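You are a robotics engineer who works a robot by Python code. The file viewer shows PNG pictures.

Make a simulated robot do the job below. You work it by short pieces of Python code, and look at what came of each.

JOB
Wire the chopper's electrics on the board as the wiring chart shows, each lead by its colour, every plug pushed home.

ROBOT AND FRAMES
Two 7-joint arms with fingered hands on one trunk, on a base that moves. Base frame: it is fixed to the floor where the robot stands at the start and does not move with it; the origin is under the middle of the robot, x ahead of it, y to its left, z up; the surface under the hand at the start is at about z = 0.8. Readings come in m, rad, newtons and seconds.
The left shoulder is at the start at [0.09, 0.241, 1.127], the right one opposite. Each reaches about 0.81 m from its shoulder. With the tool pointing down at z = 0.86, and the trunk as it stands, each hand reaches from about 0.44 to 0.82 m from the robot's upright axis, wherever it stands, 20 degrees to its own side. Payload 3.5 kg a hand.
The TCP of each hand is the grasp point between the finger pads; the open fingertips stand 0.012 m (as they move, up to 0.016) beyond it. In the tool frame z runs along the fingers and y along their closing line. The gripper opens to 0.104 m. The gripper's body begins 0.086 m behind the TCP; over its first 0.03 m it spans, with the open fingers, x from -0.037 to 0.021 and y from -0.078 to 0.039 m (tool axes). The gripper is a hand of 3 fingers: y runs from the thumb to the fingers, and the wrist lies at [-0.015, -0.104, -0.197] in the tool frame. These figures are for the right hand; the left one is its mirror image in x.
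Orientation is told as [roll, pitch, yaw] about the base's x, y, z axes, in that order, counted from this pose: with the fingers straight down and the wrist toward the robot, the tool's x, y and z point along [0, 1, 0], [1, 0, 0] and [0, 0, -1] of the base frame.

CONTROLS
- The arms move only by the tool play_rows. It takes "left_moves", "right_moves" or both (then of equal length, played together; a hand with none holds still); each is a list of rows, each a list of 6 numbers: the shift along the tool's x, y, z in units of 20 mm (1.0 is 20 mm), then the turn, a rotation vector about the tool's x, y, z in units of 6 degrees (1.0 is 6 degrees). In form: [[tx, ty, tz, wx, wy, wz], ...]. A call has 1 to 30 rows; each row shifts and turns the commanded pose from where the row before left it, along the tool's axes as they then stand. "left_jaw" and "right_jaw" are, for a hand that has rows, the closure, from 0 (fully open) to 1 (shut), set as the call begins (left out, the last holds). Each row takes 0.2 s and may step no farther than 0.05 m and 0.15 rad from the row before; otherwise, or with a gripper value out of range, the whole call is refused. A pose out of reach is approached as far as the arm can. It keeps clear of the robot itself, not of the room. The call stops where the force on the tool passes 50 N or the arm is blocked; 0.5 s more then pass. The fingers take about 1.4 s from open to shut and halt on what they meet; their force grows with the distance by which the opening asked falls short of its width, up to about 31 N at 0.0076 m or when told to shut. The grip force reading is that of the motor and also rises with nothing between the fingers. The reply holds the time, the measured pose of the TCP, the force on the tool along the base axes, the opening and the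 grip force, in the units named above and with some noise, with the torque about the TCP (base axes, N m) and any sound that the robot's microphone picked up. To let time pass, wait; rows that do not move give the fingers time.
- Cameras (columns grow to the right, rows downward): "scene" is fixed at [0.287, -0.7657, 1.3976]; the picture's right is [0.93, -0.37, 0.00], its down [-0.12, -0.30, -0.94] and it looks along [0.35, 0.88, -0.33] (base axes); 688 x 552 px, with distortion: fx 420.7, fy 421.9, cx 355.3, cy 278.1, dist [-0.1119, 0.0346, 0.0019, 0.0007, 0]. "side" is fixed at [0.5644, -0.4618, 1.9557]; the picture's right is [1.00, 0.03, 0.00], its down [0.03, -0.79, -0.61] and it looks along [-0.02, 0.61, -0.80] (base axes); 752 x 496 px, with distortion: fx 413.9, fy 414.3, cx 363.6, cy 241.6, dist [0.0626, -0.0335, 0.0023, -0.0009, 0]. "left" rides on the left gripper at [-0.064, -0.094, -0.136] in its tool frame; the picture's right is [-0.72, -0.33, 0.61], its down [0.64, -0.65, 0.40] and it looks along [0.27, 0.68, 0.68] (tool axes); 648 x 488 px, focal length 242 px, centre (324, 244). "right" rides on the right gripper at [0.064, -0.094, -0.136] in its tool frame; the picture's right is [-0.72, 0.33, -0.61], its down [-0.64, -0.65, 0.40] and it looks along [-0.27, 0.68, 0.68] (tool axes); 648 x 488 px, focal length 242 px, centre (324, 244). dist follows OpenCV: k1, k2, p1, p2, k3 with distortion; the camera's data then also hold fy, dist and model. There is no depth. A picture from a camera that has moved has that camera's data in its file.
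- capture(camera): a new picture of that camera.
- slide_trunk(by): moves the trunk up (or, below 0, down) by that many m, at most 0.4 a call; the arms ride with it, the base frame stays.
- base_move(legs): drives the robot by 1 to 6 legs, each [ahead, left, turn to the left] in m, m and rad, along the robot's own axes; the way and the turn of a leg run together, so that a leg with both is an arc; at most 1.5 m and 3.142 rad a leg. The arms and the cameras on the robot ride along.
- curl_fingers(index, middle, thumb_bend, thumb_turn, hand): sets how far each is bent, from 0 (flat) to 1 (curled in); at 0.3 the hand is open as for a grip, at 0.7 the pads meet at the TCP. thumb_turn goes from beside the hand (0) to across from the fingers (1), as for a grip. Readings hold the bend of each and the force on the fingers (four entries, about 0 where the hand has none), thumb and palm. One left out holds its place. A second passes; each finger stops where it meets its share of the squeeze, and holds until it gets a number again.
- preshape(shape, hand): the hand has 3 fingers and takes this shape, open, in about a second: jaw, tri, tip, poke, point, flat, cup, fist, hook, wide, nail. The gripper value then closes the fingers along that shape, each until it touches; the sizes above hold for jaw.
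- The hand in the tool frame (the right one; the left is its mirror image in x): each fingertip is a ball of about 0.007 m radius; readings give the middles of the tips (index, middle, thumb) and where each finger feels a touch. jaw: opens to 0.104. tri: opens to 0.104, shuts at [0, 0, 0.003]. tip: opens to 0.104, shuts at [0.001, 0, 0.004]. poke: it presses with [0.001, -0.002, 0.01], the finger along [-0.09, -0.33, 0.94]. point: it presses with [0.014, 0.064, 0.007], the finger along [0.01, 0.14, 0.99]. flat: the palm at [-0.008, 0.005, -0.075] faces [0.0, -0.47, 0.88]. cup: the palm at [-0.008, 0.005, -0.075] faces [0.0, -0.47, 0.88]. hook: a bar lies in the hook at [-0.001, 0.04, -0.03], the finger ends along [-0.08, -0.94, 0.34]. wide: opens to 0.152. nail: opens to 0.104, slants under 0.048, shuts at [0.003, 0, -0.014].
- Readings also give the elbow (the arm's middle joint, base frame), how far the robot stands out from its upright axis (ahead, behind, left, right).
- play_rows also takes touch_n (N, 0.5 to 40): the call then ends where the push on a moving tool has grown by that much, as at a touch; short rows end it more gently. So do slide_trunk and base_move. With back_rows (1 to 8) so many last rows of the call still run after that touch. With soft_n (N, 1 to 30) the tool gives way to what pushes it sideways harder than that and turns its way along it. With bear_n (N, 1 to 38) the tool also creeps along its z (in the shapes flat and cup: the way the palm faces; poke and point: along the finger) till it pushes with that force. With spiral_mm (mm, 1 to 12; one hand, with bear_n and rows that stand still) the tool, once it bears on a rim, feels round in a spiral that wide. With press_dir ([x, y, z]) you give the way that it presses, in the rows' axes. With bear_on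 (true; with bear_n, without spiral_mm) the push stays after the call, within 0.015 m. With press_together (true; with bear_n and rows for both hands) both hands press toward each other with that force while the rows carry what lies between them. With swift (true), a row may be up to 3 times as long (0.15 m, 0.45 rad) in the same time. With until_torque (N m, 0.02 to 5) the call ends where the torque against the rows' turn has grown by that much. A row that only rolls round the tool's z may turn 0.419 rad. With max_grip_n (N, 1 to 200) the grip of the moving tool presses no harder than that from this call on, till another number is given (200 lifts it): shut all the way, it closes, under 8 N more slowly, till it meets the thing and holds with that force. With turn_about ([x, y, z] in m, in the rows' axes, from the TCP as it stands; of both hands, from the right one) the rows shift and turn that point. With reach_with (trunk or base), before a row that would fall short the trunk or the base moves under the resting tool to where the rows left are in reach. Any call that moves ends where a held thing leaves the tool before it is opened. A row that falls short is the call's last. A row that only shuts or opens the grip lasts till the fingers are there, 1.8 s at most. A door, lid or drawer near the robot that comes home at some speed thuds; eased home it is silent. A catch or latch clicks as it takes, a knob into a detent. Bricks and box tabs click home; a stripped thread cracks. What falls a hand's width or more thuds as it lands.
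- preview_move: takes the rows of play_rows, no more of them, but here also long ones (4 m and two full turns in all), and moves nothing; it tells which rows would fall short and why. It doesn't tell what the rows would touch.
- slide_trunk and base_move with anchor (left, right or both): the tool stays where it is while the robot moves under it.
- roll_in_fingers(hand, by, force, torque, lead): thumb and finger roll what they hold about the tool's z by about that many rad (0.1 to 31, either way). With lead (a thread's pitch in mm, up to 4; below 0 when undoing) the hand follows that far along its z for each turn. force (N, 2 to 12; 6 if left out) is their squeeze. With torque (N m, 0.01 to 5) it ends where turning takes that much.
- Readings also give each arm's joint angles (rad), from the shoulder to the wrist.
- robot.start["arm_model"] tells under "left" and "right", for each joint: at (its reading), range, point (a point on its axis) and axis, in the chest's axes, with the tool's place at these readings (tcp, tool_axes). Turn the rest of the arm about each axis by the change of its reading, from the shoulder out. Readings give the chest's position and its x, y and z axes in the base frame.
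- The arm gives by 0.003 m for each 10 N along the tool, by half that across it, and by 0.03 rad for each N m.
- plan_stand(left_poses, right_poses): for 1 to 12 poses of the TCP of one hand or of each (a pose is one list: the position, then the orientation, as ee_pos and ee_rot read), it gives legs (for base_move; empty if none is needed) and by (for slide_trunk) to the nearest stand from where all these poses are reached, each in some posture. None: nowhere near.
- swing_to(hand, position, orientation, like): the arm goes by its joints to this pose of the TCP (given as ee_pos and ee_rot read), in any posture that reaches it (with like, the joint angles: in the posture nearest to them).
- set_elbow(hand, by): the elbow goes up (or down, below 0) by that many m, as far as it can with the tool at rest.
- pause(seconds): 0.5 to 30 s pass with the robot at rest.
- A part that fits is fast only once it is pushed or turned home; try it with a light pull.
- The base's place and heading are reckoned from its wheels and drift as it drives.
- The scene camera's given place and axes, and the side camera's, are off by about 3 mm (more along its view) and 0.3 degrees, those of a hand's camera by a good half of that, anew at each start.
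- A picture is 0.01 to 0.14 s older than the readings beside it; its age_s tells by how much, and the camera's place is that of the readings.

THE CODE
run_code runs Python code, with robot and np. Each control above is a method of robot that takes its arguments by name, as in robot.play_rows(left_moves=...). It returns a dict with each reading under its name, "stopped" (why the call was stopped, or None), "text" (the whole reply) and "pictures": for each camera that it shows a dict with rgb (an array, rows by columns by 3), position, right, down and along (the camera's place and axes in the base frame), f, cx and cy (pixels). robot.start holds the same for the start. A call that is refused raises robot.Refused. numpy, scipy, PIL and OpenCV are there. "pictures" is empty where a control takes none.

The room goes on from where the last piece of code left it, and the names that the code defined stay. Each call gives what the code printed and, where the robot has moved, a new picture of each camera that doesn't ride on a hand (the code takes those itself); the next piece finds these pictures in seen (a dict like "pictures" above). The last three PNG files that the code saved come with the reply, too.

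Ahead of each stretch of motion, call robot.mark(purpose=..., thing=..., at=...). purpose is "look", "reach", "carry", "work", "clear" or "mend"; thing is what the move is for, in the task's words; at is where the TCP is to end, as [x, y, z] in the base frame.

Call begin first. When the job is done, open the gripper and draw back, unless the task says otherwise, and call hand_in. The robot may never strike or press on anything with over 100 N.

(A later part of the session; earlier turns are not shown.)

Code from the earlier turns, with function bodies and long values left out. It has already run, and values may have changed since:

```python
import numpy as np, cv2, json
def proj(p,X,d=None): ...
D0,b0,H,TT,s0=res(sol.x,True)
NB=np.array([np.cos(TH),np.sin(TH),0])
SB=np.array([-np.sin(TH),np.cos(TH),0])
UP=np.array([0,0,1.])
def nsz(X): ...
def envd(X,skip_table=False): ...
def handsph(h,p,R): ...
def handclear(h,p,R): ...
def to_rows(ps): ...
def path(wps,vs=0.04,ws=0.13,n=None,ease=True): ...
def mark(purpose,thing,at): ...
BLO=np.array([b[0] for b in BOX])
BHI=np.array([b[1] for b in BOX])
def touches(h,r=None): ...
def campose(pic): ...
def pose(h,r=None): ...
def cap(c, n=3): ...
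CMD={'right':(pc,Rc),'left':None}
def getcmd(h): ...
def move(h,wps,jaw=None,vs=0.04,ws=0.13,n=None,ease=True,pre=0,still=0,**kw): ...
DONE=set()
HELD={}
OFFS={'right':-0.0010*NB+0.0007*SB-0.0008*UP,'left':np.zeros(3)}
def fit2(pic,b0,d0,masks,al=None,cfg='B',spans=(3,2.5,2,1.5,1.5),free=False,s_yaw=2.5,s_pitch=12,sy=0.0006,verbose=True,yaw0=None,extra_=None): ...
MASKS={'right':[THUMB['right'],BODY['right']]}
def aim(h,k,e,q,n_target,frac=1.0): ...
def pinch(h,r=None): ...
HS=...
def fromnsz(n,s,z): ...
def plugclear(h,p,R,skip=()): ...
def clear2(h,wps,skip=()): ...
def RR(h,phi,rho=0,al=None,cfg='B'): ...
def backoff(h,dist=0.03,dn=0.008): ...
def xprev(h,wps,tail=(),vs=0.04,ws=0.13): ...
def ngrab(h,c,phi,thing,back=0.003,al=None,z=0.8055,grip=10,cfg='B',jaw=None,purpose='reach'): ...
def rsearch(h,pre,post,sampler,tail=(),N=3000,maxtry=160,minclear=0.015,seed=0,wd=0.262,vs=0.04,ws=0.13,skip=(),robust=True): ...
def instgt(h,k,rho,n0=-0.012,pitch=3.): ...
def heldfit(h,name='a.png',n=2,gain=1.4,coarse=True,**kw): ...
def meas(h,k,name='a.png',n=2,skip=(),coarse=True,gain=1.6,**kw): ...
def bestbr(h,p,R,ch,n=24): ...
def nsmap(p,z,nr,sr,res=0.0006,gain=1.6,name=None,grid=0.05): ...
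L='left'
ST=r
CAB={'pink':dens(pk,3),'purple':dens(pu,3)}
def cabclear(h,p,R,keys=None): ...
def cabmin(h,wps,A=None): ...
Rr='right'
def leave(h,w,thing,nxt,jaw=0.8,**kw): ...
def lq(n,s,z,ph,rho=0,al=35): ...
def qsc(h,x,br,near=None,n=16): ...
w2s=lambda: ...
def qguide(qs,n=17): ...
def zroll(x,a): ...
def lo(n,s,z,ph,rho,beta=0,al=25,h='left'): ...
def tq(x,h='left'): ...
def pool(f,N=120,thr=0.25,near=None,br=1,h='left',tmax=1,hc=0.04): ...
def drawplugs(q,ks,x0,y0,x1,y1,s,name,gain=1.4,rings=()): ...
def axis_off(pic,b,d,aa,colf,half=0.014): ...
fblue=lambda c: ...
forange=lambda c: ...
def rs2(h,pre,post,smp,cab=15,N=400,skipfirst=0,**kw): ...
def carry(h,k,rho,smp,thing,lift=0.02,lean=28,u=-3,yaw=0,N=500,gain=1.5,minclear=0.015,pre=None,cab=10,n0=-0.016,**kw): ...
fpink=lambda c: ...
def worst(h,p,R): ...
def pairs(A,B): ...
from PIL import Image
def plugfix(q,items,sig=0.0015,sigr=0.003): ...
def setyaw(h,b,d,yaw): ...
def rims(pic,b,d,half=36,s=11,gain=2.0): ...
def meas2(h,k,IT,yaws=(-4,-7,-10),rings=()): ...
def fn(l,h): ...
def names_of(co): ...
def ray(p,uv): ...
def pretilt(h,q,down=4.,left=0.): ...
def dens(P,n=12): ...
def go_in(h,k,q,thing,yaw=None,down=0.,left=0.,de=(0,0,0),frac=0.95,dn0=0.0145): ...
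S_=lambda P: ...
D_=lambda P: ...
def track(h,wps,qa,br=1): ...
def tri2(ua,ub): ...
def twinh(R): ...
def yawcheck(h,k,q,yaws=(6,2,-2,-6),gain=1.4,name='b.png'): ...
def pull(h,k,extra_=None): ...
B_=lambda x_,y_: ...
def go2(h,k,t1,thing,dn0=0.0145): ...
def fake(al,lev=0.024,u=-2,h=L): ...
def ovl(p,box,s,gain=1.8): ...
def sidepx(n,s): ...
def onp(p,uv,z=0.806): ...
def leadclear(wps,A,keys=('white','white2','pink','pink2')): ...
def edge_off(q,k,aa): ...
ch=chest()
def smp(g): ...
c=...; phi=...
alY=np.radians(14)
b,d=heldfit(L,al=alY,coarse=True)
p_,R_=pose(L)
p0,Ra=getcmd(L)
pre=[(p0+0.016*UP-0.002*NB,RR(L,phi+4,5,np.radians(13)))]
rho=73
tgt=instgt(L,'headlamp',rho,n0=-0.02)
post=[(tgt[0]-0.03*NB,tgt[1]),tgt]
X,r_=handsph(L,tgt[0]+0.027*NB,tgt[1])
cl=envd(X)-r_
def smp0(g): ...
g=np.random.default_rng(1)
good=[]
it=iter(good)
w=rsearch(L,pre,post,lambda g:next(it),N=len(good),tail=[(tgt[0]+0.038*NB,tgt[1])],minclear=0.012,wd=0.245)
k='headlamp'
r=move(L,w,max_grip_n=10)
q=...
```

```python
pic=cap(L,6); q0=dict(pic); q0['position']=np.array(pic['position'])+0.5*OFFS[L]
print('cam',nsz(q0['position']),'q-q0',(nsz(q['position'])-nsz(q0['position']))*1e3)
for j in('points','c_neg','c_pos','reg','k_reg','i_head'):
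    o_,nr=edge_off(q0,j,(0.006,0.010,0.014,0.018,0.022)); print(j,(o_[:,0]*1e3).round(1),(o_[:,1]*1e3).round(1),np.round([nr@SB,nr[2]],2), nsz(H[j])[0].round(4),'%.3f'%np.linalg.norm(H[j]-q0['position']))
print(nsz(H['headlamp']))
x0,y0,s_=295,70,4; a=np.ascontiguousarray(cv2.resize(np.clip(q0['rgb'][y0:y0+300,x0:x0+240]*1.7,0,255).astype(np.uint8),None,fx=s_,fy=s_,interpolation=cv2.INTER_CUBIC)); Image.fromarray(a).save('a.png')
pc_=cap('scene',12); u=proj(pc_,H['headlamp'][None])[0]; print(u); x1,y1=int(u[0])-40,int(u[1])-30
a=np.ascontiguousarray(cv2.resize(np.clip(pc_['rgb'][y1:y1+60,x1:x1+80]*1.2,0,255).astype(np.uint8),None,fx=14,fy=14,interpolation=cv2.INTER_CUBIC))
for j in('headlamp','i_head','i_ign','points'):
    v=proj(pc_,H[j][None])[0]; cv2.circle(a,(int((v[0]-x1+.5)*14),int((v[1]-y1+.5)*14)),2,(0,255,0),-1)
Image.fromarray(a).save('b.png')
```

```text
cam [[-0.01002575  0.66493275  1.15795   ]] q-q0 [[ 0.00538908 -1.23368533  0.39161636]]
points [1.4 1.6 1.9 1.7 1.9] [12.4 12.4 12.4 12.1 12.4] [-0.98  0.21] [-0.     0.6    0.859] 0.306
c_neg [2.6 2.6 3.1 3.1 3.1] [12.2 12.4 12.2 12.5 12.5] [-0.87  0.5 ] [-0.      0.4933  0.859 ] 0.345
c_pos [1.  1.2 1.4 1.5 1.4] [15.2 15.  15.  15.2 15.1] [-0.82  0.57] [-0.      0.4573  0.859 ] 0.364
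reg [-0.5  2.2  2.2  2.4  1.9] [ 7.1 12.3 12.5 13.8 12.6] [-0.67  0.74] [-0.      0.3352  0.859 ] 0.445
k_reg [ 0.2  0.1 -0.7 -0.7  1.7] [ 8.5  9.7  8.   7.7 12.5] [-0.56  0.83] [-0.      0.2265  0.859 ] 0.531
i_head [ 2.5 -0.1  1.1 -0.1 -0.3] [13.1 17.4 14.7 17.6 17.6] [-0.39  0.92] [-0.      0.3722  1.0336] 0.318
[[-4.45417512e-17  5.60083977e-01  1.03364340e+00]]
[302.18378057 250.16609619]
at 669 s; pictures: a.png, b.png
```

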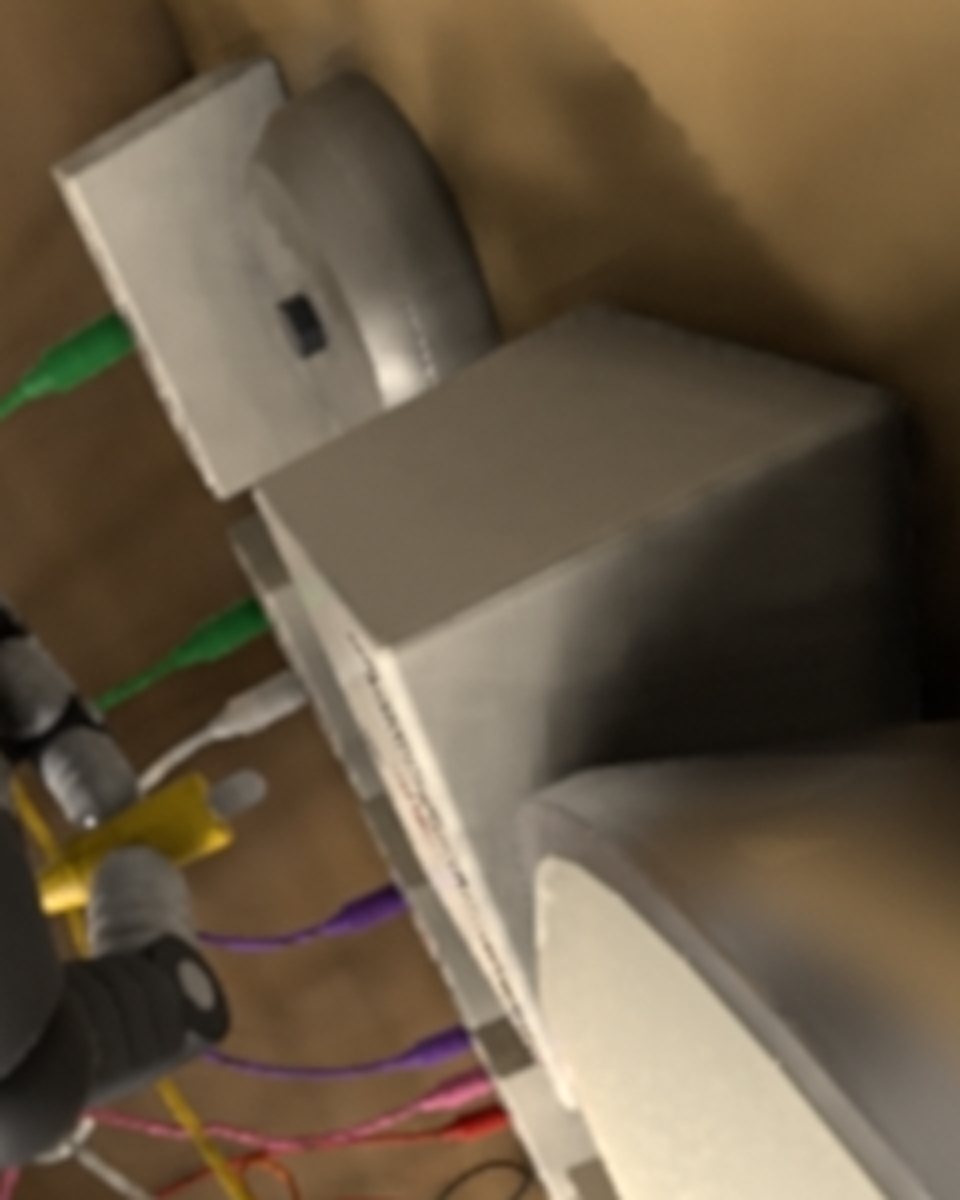

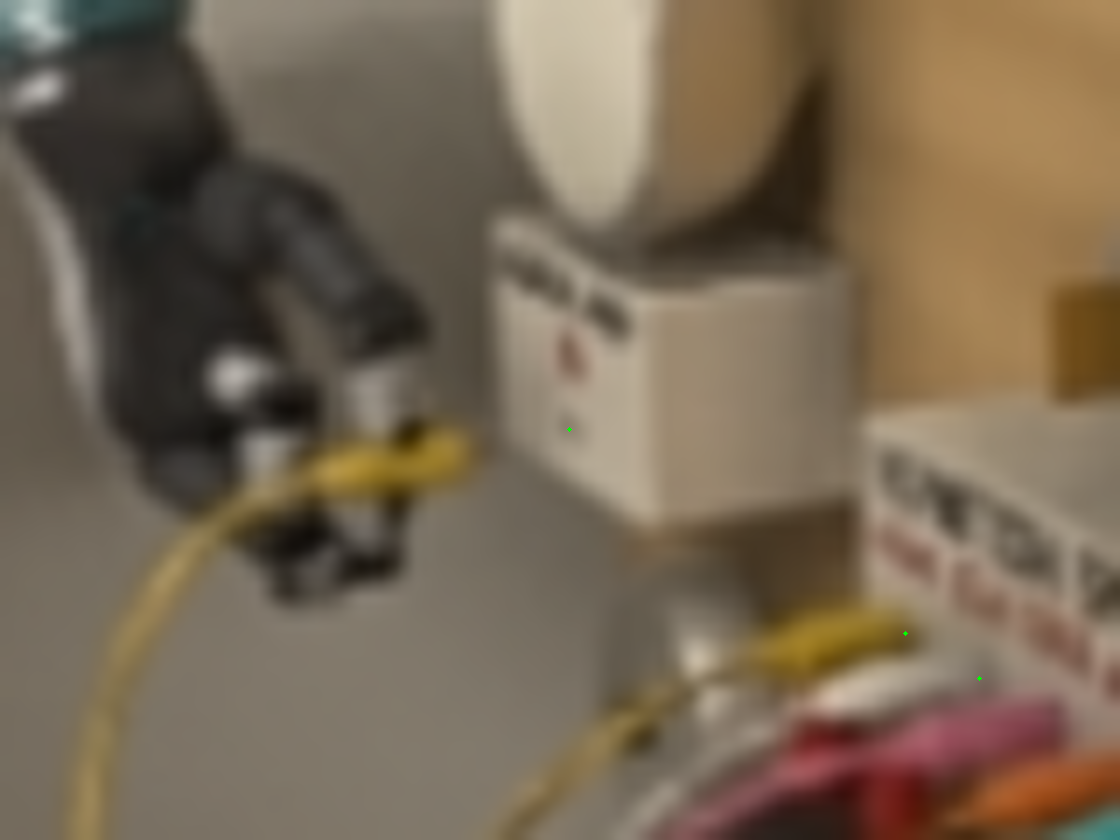

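```python
for lo_,hi_ in zip(BLO,BHI):
    if hi_[1]>0.38 and lo_[1]>0.15: print(lo_.round(4),hi_.round(4))
def cu(x,y): return np.array([295+x/4-0.5+0.0,70+y/4-0.5])
def ons(p,uv,ax,val):
    o,v=ray(p,uv); O=nsz(o)[0]; V=nsz(o+v)[0]-O; return (O+V*(val-O[ax])/V[ax]).round(4)
for zt in (1.076,1.078,1.080,1.082):
    a_,b_=ons(q0,cu(390,652),2,zt),ons(q0,cu(568,1108),2,zt); print('head top',zt,a_,b_,'mid %.4f w %.4f'%((a_[1]+b_[1])/2,a_[1]-b_[1]),'bottom-left',ons(q0,cu(251,487),1,a_[1]),ons(q0,cu(600,300),1,a_[1]),ons(q0,cu(905,398),1,a_[1]))
for zt in (0.902,0.905,0.908):
    a_,b_=ons(q0,cu(60,178),2,zt),ons(q0,cu(222,498),2,zt); print('points top',zt,a_,b_,'mid %.4f w %.4f'%((a_[1]+b_[1])/2,a_[1]-b_[1]))
print('plug at points',ons(q0,cu(124,334),2,0.859),'c_neg',ons(q0,cu(258,617),2,0.859),'IN text',ons(q0,cu(424,817),2,1.054))
```

```text
[-0.43  0.82  0.  ] [-0.35  0.9   2.2 ]
[-0.53   0.765  1.   ] [-0.44  0.85  1.09]
[0.    0.29  0.843] [0.06  0.382 0.902]
[0.    0.43  0.843] [0.06  0.523 0.902]
[0.    0.555 0.843] [0.06  0.65  0.902]
[0.    0.204 1.018] [0.06  0.396 1.077]
[0.    0.515 1.018] [0.06  0.612 1.18 ]
[-3.    0.84  0.  ] [1.  1.2 3. ]
head top 1.076 [0.0023 0.6069 1.076 ] [9.000e-04 5.198e-01 1.076e+00] mid 0.5634 w 0.0871 bottom-left [1.0000e-03 6.0690e-01 1.0223e+00] [0.0555 0.6069 1.0221] [0.0542 0.6069 1.0762]
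head top 1.078 [0.002  0.6083 1.078 ] [6.000e-04 5.234e-01 1.078e+00] mid 0.5658 w 0.0849 bottom-left [7.0000e-04 6.0830e-01 1.0256e+00] [0.0539 0.6083 1.0254] [0.0527 0.6083 1.0781]
head top 1.08 [0.0017 0.6098 1.08  ] [3.000e-04 5.269e-01 1.080e+00] mid 0.5684 w 0.0829 bottom-left [4.0000e-04 6.0980e-01 1.0291e+00] [0.0522 0.6098 1.0289] [0.051  0.6098 1.0803]
head top 1.082 [0.0014 0.6112 1.082 ] [1.000e-04 5.304e-01 1.082e+00] mid 0.5708 w 0.0808 bottom-left [2.0000e-04 6.1120e-01 1.0324e+00] [0.0507 0.6112 1.0322] [0.0495 0.6112 1.0822]
points top 0.902 [4.00e-04 6.47e-01 9.02e-01] [0.0022 0.5566 0.902 ] mid 0.6018 w 0.0904
points top 0.905 [3.000e-04 6.472e-01 9.050e-01] [0.0021 0.5579 0.905 ] mid 0.6025 w 0.0893
points top 0.908 [2.000e-04 6.474e-01 9.080e-01] [0.0019 0.5591 0.908 ] mid 0.6033 w 0.0883
plug at points [-8.000e-04  5.994e-01  8.590e-01] c_neg [-0.0023  0.4921  0.859 ] IN text [0.0012 0.5628 1.054 ]
at 669 s; pictures: none, as the robot has not moved
```

```python
q=dict(q0); q['position']=q0['position']-0.0002*SB
b,d=HELD[L]; b,d,obs=fit2(q,b,d,MASKS[L],spans=(2,1.5,1.5),al=np.radians(13)); HELD[L]=(b,d); keep=HELD[L]
for yw,dn_,lf in((-5.5,3,1.5),(-5.5,2.5,2),(-5.5,2,2),(-5,2,2.5)):
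    HELD[L]=setyaw(L,*keep,yw); p,Rt=campose(q); e=(nsz(p+Rt@HELD[L][0])-nsz(H[k]))[0]; ax=np.degrees(np.array([SB,UP])@Rt@HELD[L][1]); HELD[L]=pretilt(L,q,dn_,lf); t1=aim(L,k,e,q,-0.005,0.95); fin=(t1[0]+0.0125*NB,t1[1])
    X,r_=handsph(L,*fin); cl=envd(X)-r_; print(yw,dn_,lf,(e*1e3).round(1),ax.round(1),'pinch',((nsz(t1[0]+t1[1]@pinch(L))-nsz(H[k]))[0]*1e3).round(1),[(nsz(X[i])[0].round(3).tolist(),round(cl[i]*1e3,1)) for i in np.argsort(cl)[:4]],'cam',round(cl[np.argmin(np.linalg.norm(HS[:,:3]-[0.064,-0.094,-0.136],axis=1))]*1e3,1),'%.2f'%qsc(L,(t1[0]+0.022*NB,t1[1]),1)[0])
HELD[L]=keep
print('lamp front',[ons(q0,cu(*u_),1,0.56) for u_ in((550,858),(540,960),(700,1000))])
```

```text
ball [-26.8  -4.6  -8.1] yaw -6.7 (prior -1.6) pitch 3.2 lever 24.1 u -2.6 dy 0.0 n 51 mad 0.19 
-5.5 3 1.5 [-20.8   2.3   0. ] [3.2 1.4] pinch [-27.5  -0.4   3. ] [([-0.024, 0.594, 1.089], np.float64(1.6)), ([0.031, 0.659, 1.158], np.float64(2.8)), ([-0.014, 0.553, 1.068], np.float64(5.3)), ([-0.013, 0.555, 1.057], np.float64(6.0))] cam 2.8 0.00
-5.5 2.5 2 [-20.8   2.3   0. ] [3.2 1.4] pinch [-27.5  -0.6   2.8] [([-0.024, 0.593, 1.089], np.float64(2.3)), ([0.029, 0.659, 1.158], np.float64(4.7)), ([-0.014, 0.553, 1.067], np.float64(5.6)), ([-0.014, 0.555, 1.057], np.float64(6.1))] cam 4.7 0.09
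-5.5 2 2 [-20.8   2.3   0. ] [3.2 1.4] pinch [-27.5  -0.6   2.6] [([-0.025, 0.593, 1.089], np.float64(2.7)), ([0.028, 0.659, 1.158], np.float64(5.7)), ([-0.014, 0.553, 1.067], np.float64(5.9)), ([-0.014, 0.555, 1.057], np.float64(6.3))] cam 5.7 0.12
-5 2 2.5 [-20.8   2.   -0.3] [2.5 0.7] pinch [-27.6  -0.7   2.6] [([-0.026, 0.593, 1.088], np.float64(4.1)), ([-0.015, 0.553, 1.067], np.float64(6.1)), ([-0.014, 0.555, 1.057], np.float64(6.5)), ([0.025, 0.66, 1.159], np.float64(9.2))] cam 9.2 0.22
lamp front [array([0.0124, 0.56  , 1.0675]), array([0.004 , 0.56  , 1.0809]), array([0.0158, 0.56  , 1.0933])]
at 669 s; pictures: none, as the robot has not moved
```

```python
ok=go_in(L,'headlamp',q,'yellow lead',yaw=-5.3,down=2.2,left=2.7); print(ok,len(DONE),ST['left_joint angles'])
```

```text
e [-20.8   2.2  -0.1] [2.9 1.1]
clear 3.4 99.0 every row is in reach
t 670.8 left pos [0.6101, 0.5378, 1.0315] F(n,s,z) [-4.6 -0.8 -0.2] w 0.005 gf 13.9 touch [[-2.6, 5.3, -10.6], None, [-3.6, -7.1, -11.6]] []
   ff [12.9, 0.1, 0.0, 0.0, 12.5, 0.0]
{'h': 'left', 'k': 'headlamp', 'cmd': array([-19.3,  -1.7,   2.1]), 'meas': array([-21.6,  -0.6,   3.1]), 'F': array([-4.6, -0.8, -0.2])}
t 672.0 left pos [0.6194, 0.5392, 1.0304] F(n,s,z) [-19.3  -0.4   1.8] w 0.0039 gf 30.0 touch [[-1.4, 4.4, -10.8], None, [-2.2, -6.4, -11.5]] ['heard: snap']
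{'h': 'left', 'k': 'headlamp', 'cmd': array([-7.7, -1.5,  2.1]), 'meas': array([-12.8,   1.4,   2.6]), 'F': array([-19.3,  -0.4,   1.8])}
t 673.0 left pos [0.6174, 0.5371, 1.0296] F(n,s,z) [5.  1.8 0.9] w 0.0043 gf 14.3 touch [[-1.8, 3.7, -11.5], None, [-3.1, -7.1, -12.9]] []
{'h': 'left', 'k': 'headlamp', 'cmd': array([-18.1,  -2.7,   3.7]), 'meas': array([-15.4,  -0.8,   5. ]), 'F': array([5. , 1.8, 0.9])}
held True
True 20 [2.051, 0.86, -1.944, 0.681, -0.726, 1.613, -1.457]
at 673 s; pictures: scene, side, a.png
```

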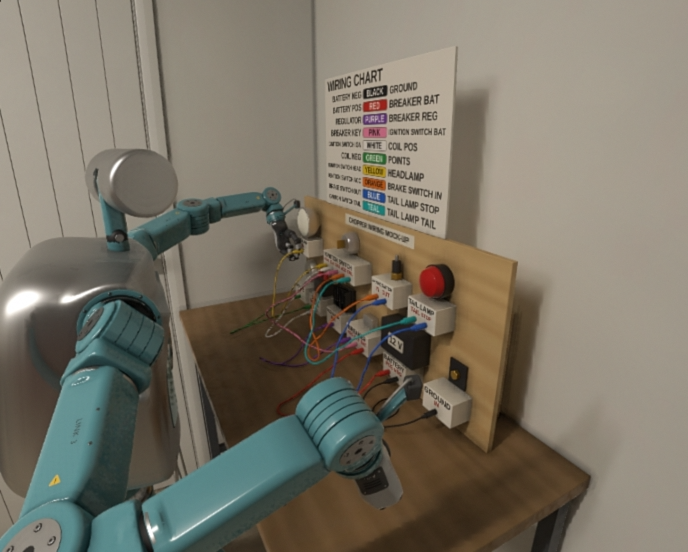

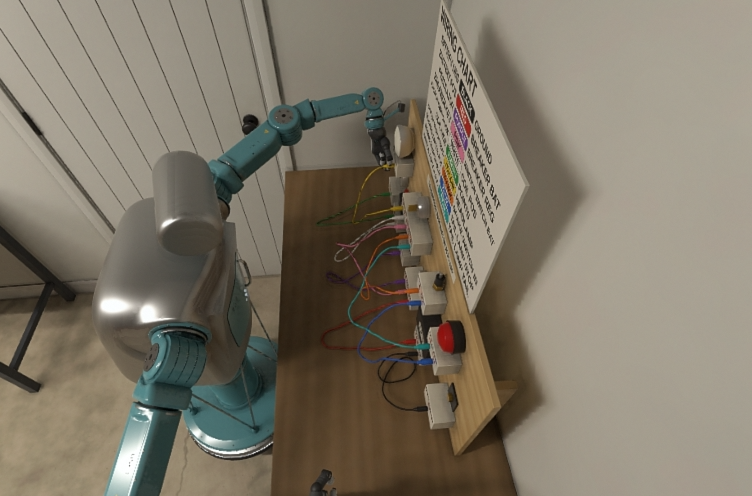

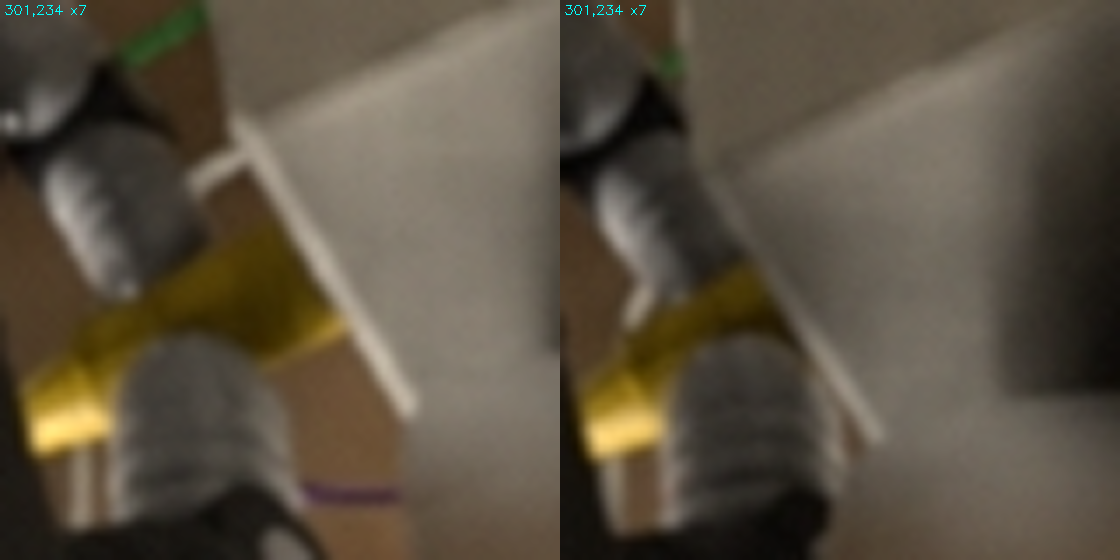

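```python
CAB['yellow2']=dens([(-0.045,0.56,1.032),(-0.08,0.555,1.01),(-0.11,0.54,0.95),(-0.14,0.5,0.86)])
bo=backoff(L); mid=(bo[0]-0.02*NB+0.01*SB,bo[1])
park=lq(-0.22,0.55,1.06,-15,62,14)
print(xprev(L,[bo,mid,park]),clear2(L,[bo,mid,park],skip=('headlamp',)),cabmin(L,[mid,park],A=bo))
ok=xprev(L,[bo,mid,park])[0]
if ok:
    r=leave(L,[bo,mid],'yellow lead',None,jaw=0.80); pg=cap(L,6); print(nsz(pg['position']))
    Image.fromarray(np.clip(pg['rgb']*1.4,0,255).astype(np.uint8)).resize((1296,976),Image.BICUBIC).save('a.png')
    Image.fromarray(np.clip(pg['rgb'][130:488,300:520]*1.6,0,255).astype(np.uint8)).resize((880,1432),Image.BICUBIC).save('b.png')
```

```text
(True, 'every row is in reach', 8) [(5, 99), (9, 99), (31, 99), (61, 99), (65, 99), (75, 99), (93, 99), (112, 99), (123, 99)] 29
t 676.1 left pos [0.5768, 0.5711, 1.0396] F(n,s,z) [-0.3  0.3  0.4] w 0.0218 gf 0.1 touch None []
[2.112, 0.997, -1.944, 0.778, -0.773, 1.656, -1.47]
[[-0.01124106  0.698058    1.1692    ]]
at 676 s; pictures: scene, side, a.png, b.png
```

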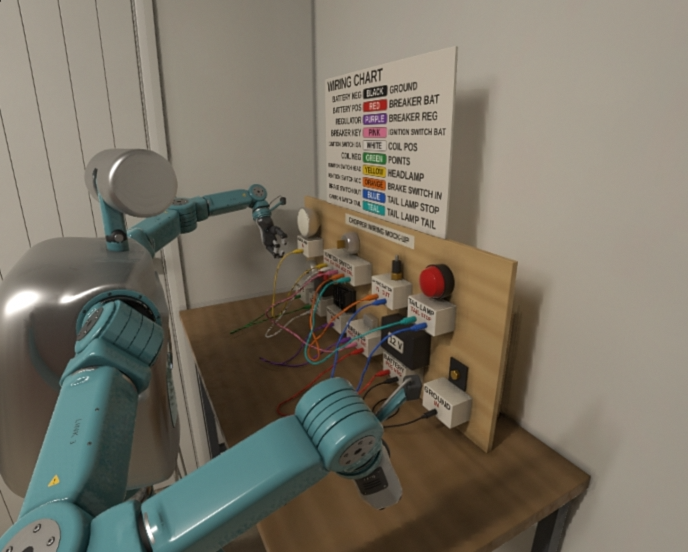

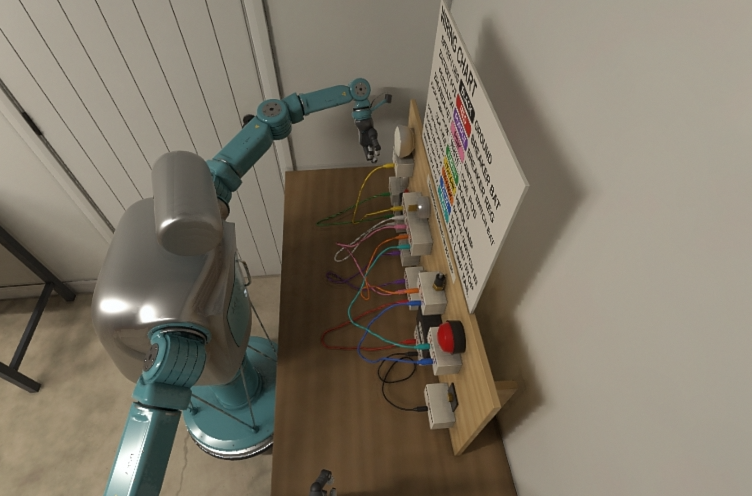

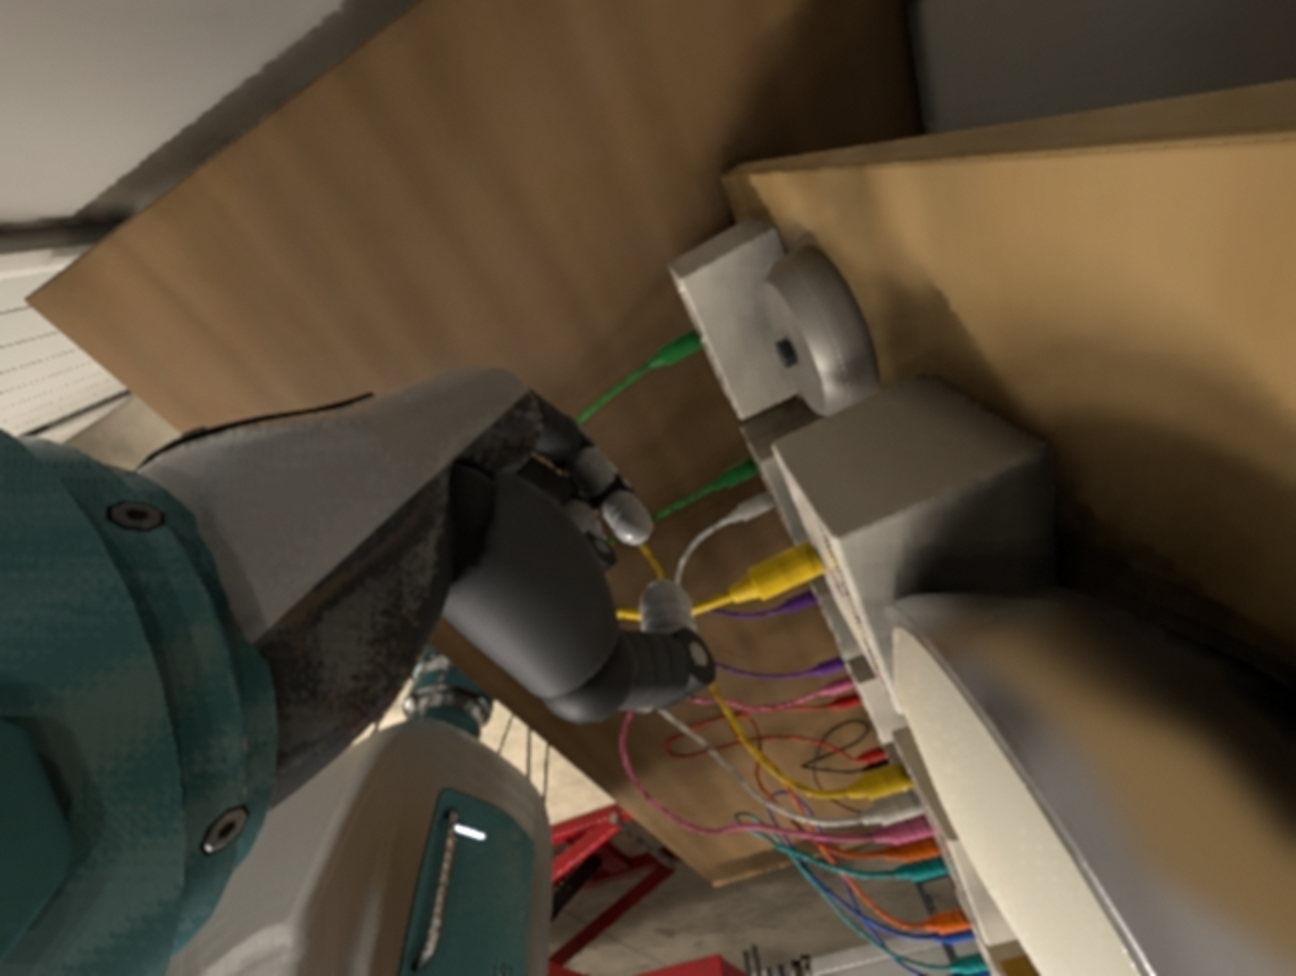

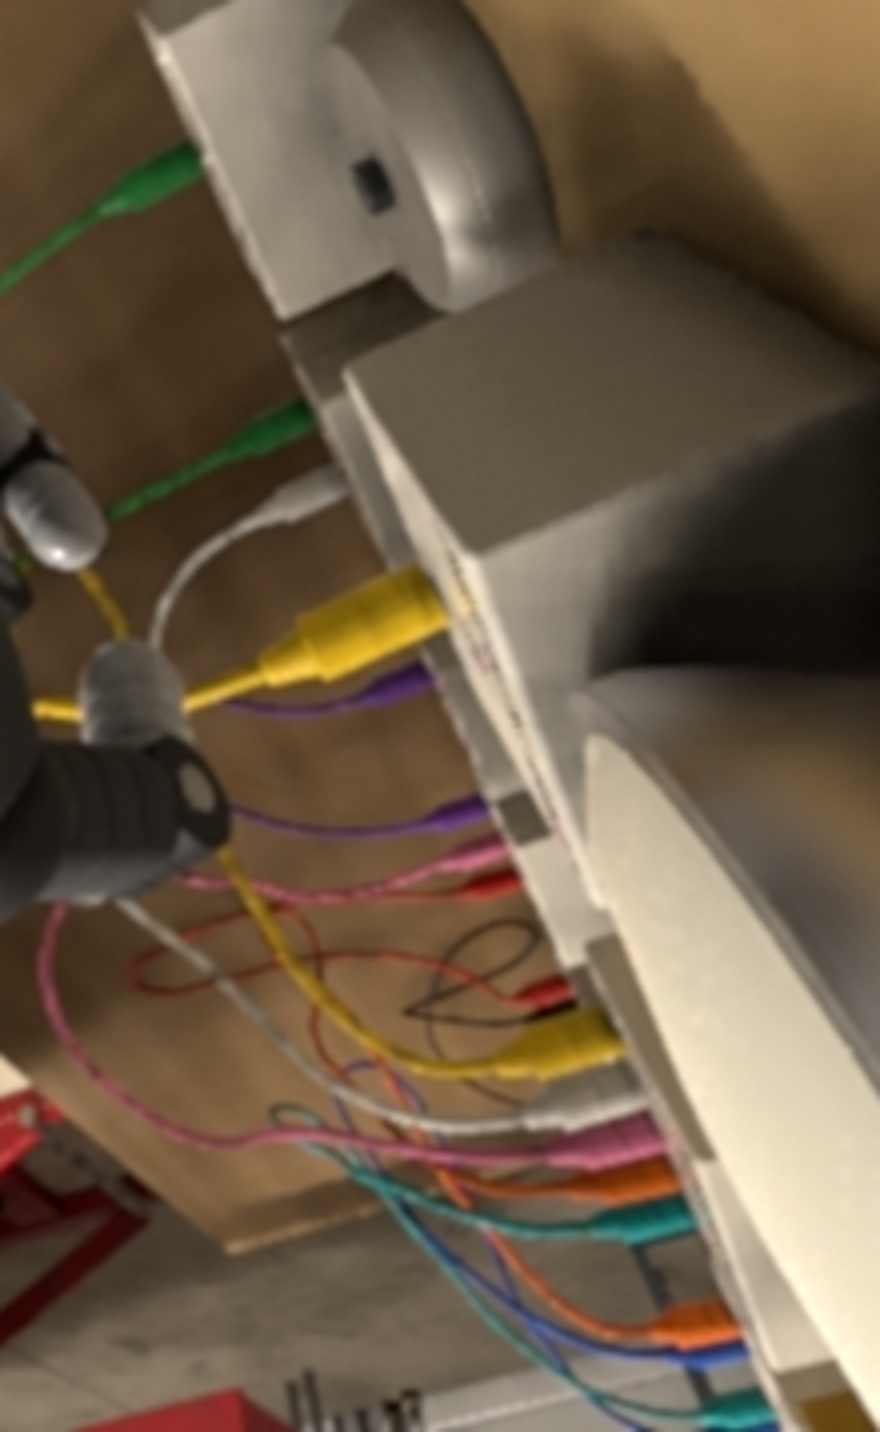

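```python
park=lq(-0.21,0.58,1.07,-12,64,14); ok,t,_=xprev(L,[park]); print(ok,t,clear2(L,[park]),cabmin(L,[park]),handclear(Rr,*getcmd(Rr)),min(cabclear(Rr,*getcmd(Rr)).values()))
if ok:
    ps=path([getcmd(L),park]); rows=to_rows(ps); mark('clear','yellow lead',park[0])
    r=robot.play_rows(left_moves=rows,right_moves=[[0.]*6]*len(rows),left_jaw=0.0,right_jaw=0.0); ST=r; CMD[L]=park; print(r['stopped'],r['left_gripper_width'],r['right_gripper_width'],r['left_ft_force'],r['right_ft_force'])
    ps_=cap('side',10); pc_=cap('scene',10); pl=cap(L,4); pr=cap(Rr,4)
    Image.fromarray(np.clip(ps_['rgb'][140:440,290:480]*1.3,0,255).astype(np.uint8)).resize((950,1500),Image.BICUBIC).save('a.png')
    Image.fromarray(np.clip(pc_['rgb'][190:460,220:520]*1.3,0,255).astype(np.uint8)).resize((1500,1350),Image.BICUBIC).save('b.png')
    Image.fromarray(np.clip(np.hstack([pl['rgb'][:,250:],pr['rgb'][:,:420]])*1.4,0,255).astype(np.uint8)).resize((1636,976),Image.BICUBIC).save('c.png')
```

```text
True every row is in reach [(43, 34), (56, 42), (63, 62), (74, 91), (81, 99), (86, 99), (89, 99)] 38 0.13542488611291448 259
None 0.1001 0.0989 [0.4, -0.7, -0.1] [0.6, -0.2, -0.3]
at 678 s; pictures: scene, side, a.png, b.png, c.png
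```

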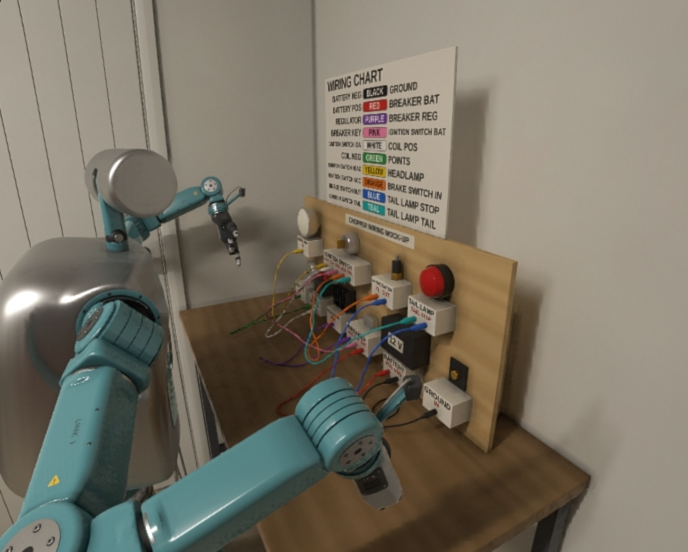

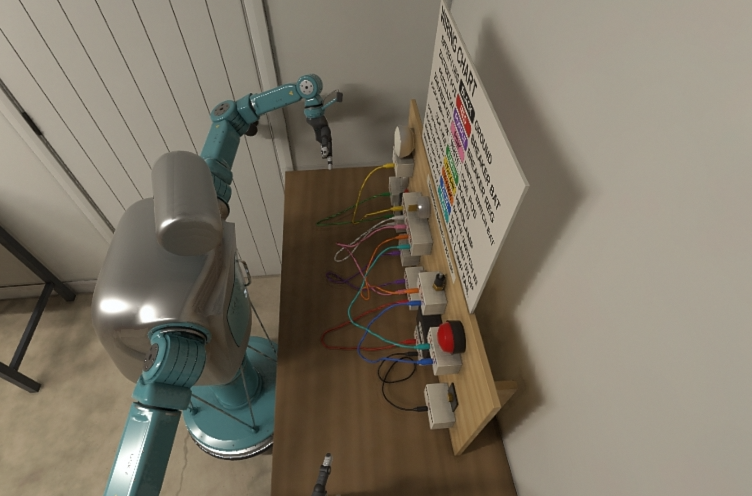

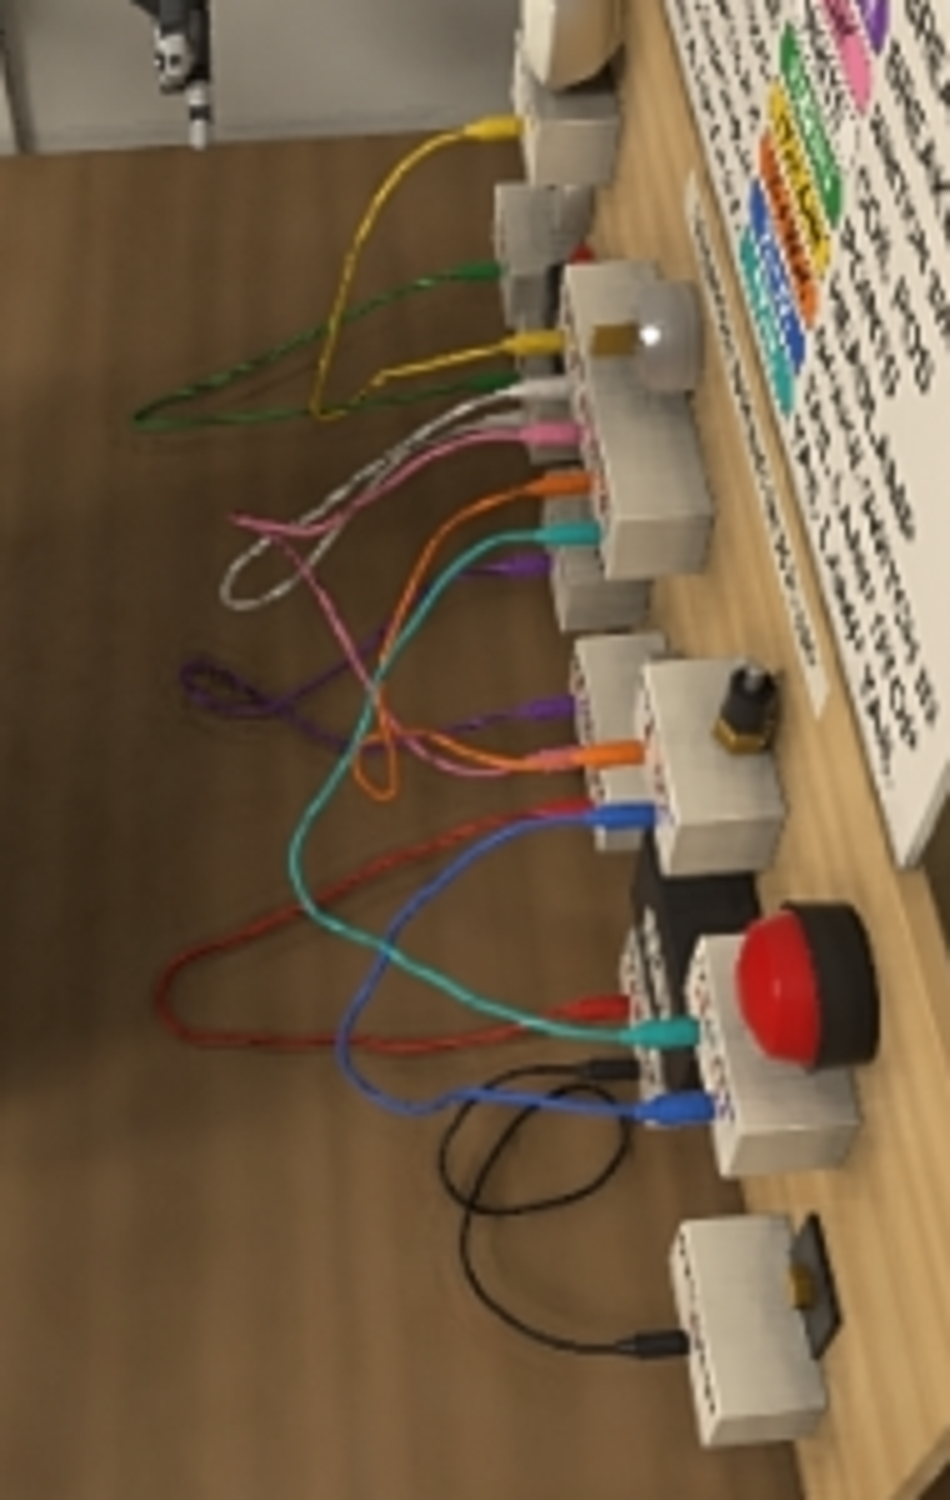

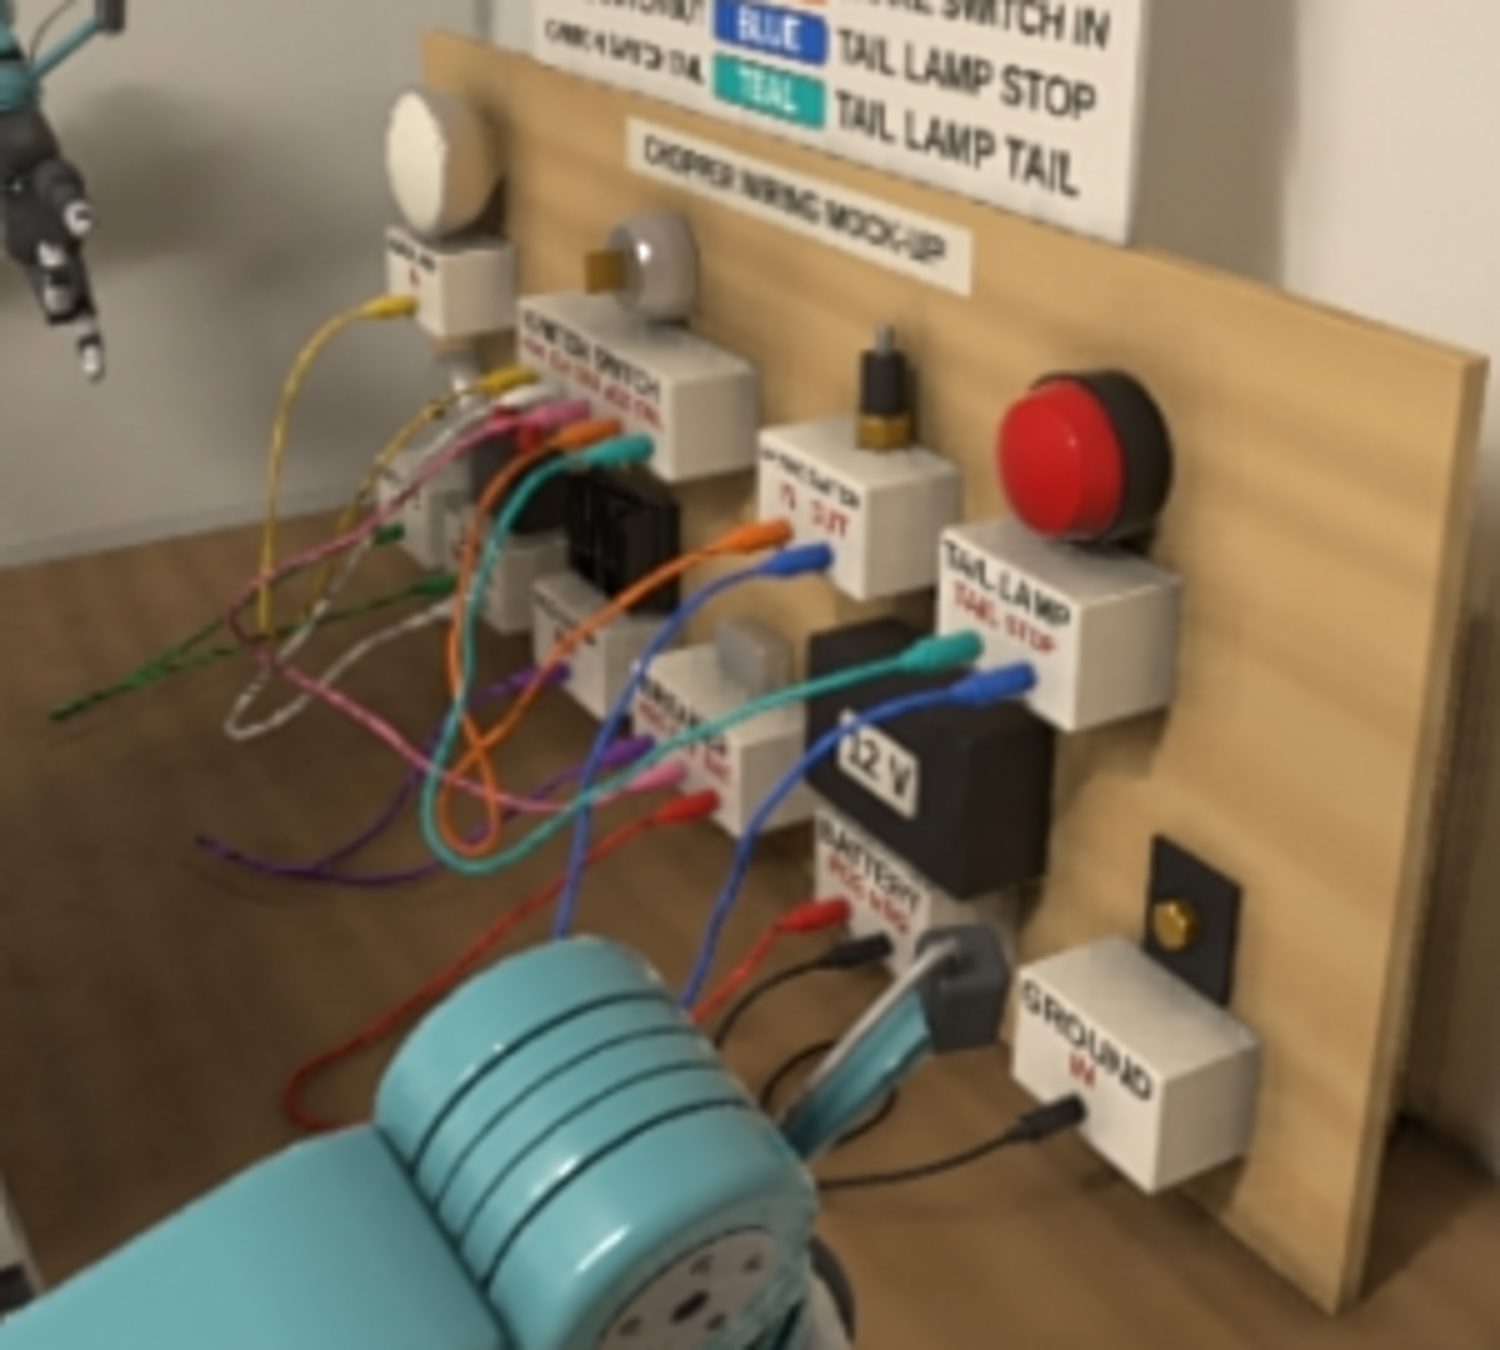

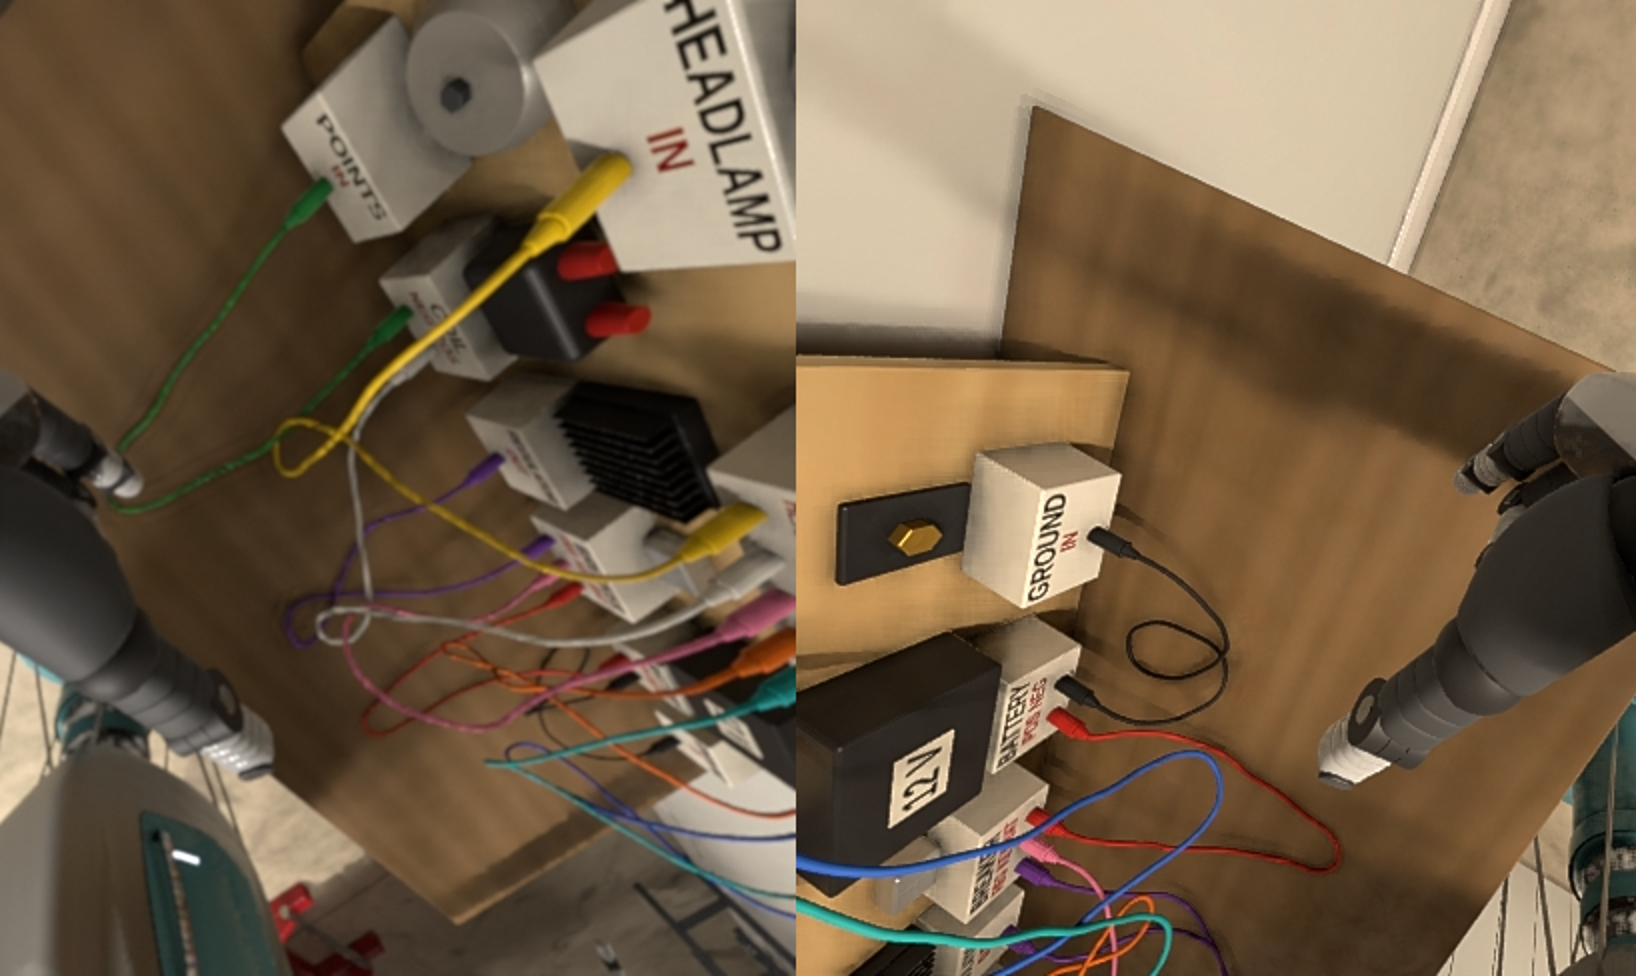

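```python
ims=[]
for z_ in (1.0336,0.859):
    a=nsmap(ps_,z_,(-0.06,0.02),(-0.18,0.63),res=0.00045,gain=1.6,grid=0.1)
    for k_,v in H.items():
        n_,s_,zz=nsz(v)[0]
        if abs(zz-z_)<0.01:
            x=int((0.63-s_)/0.00045)
            for nn in(0,-0.026): y=int((0.02-nn)/0.00045); cv2.line(a,(x-28,y),(x-19,y),(0,255,0),1); cv2.line(a,(x+19,y),(x+28,y),(0,255,0),1)
            cv2.putText(a,k_,(x-28,172),0,0.42,(255,255,255),1)
    ims.append(a)
Image.fromarray(np.vstack(ims)).save('a.png'); print(sorted(DONE),len(DONE))
```

```text
['b_in', 'b_out', 'bat_neg', 'bat_pos', 'c_neg', 'c_pos', 'ground', 'headlamp', 'i_acc', 'i_bat', 'i_head', 'i_ign', 'i_tail', 'k_bat', 'k_key', 'k_reg', 'points', 'reg', 't_stop', 't_tail'] 20
at 678 s; pictures: a.png
```

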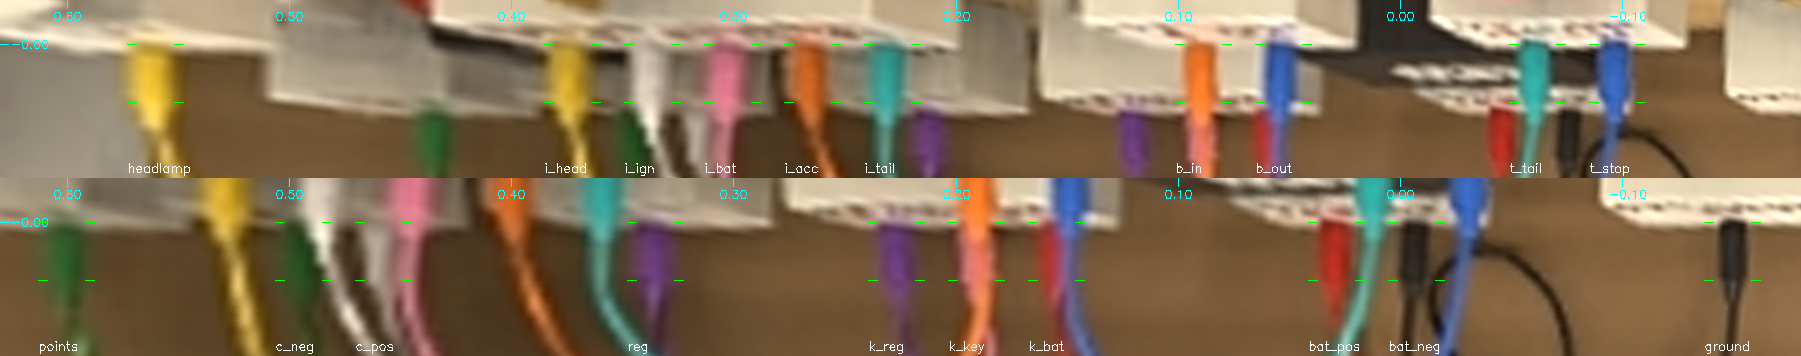

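Request:
hand_in()

```text
Handed in.
```

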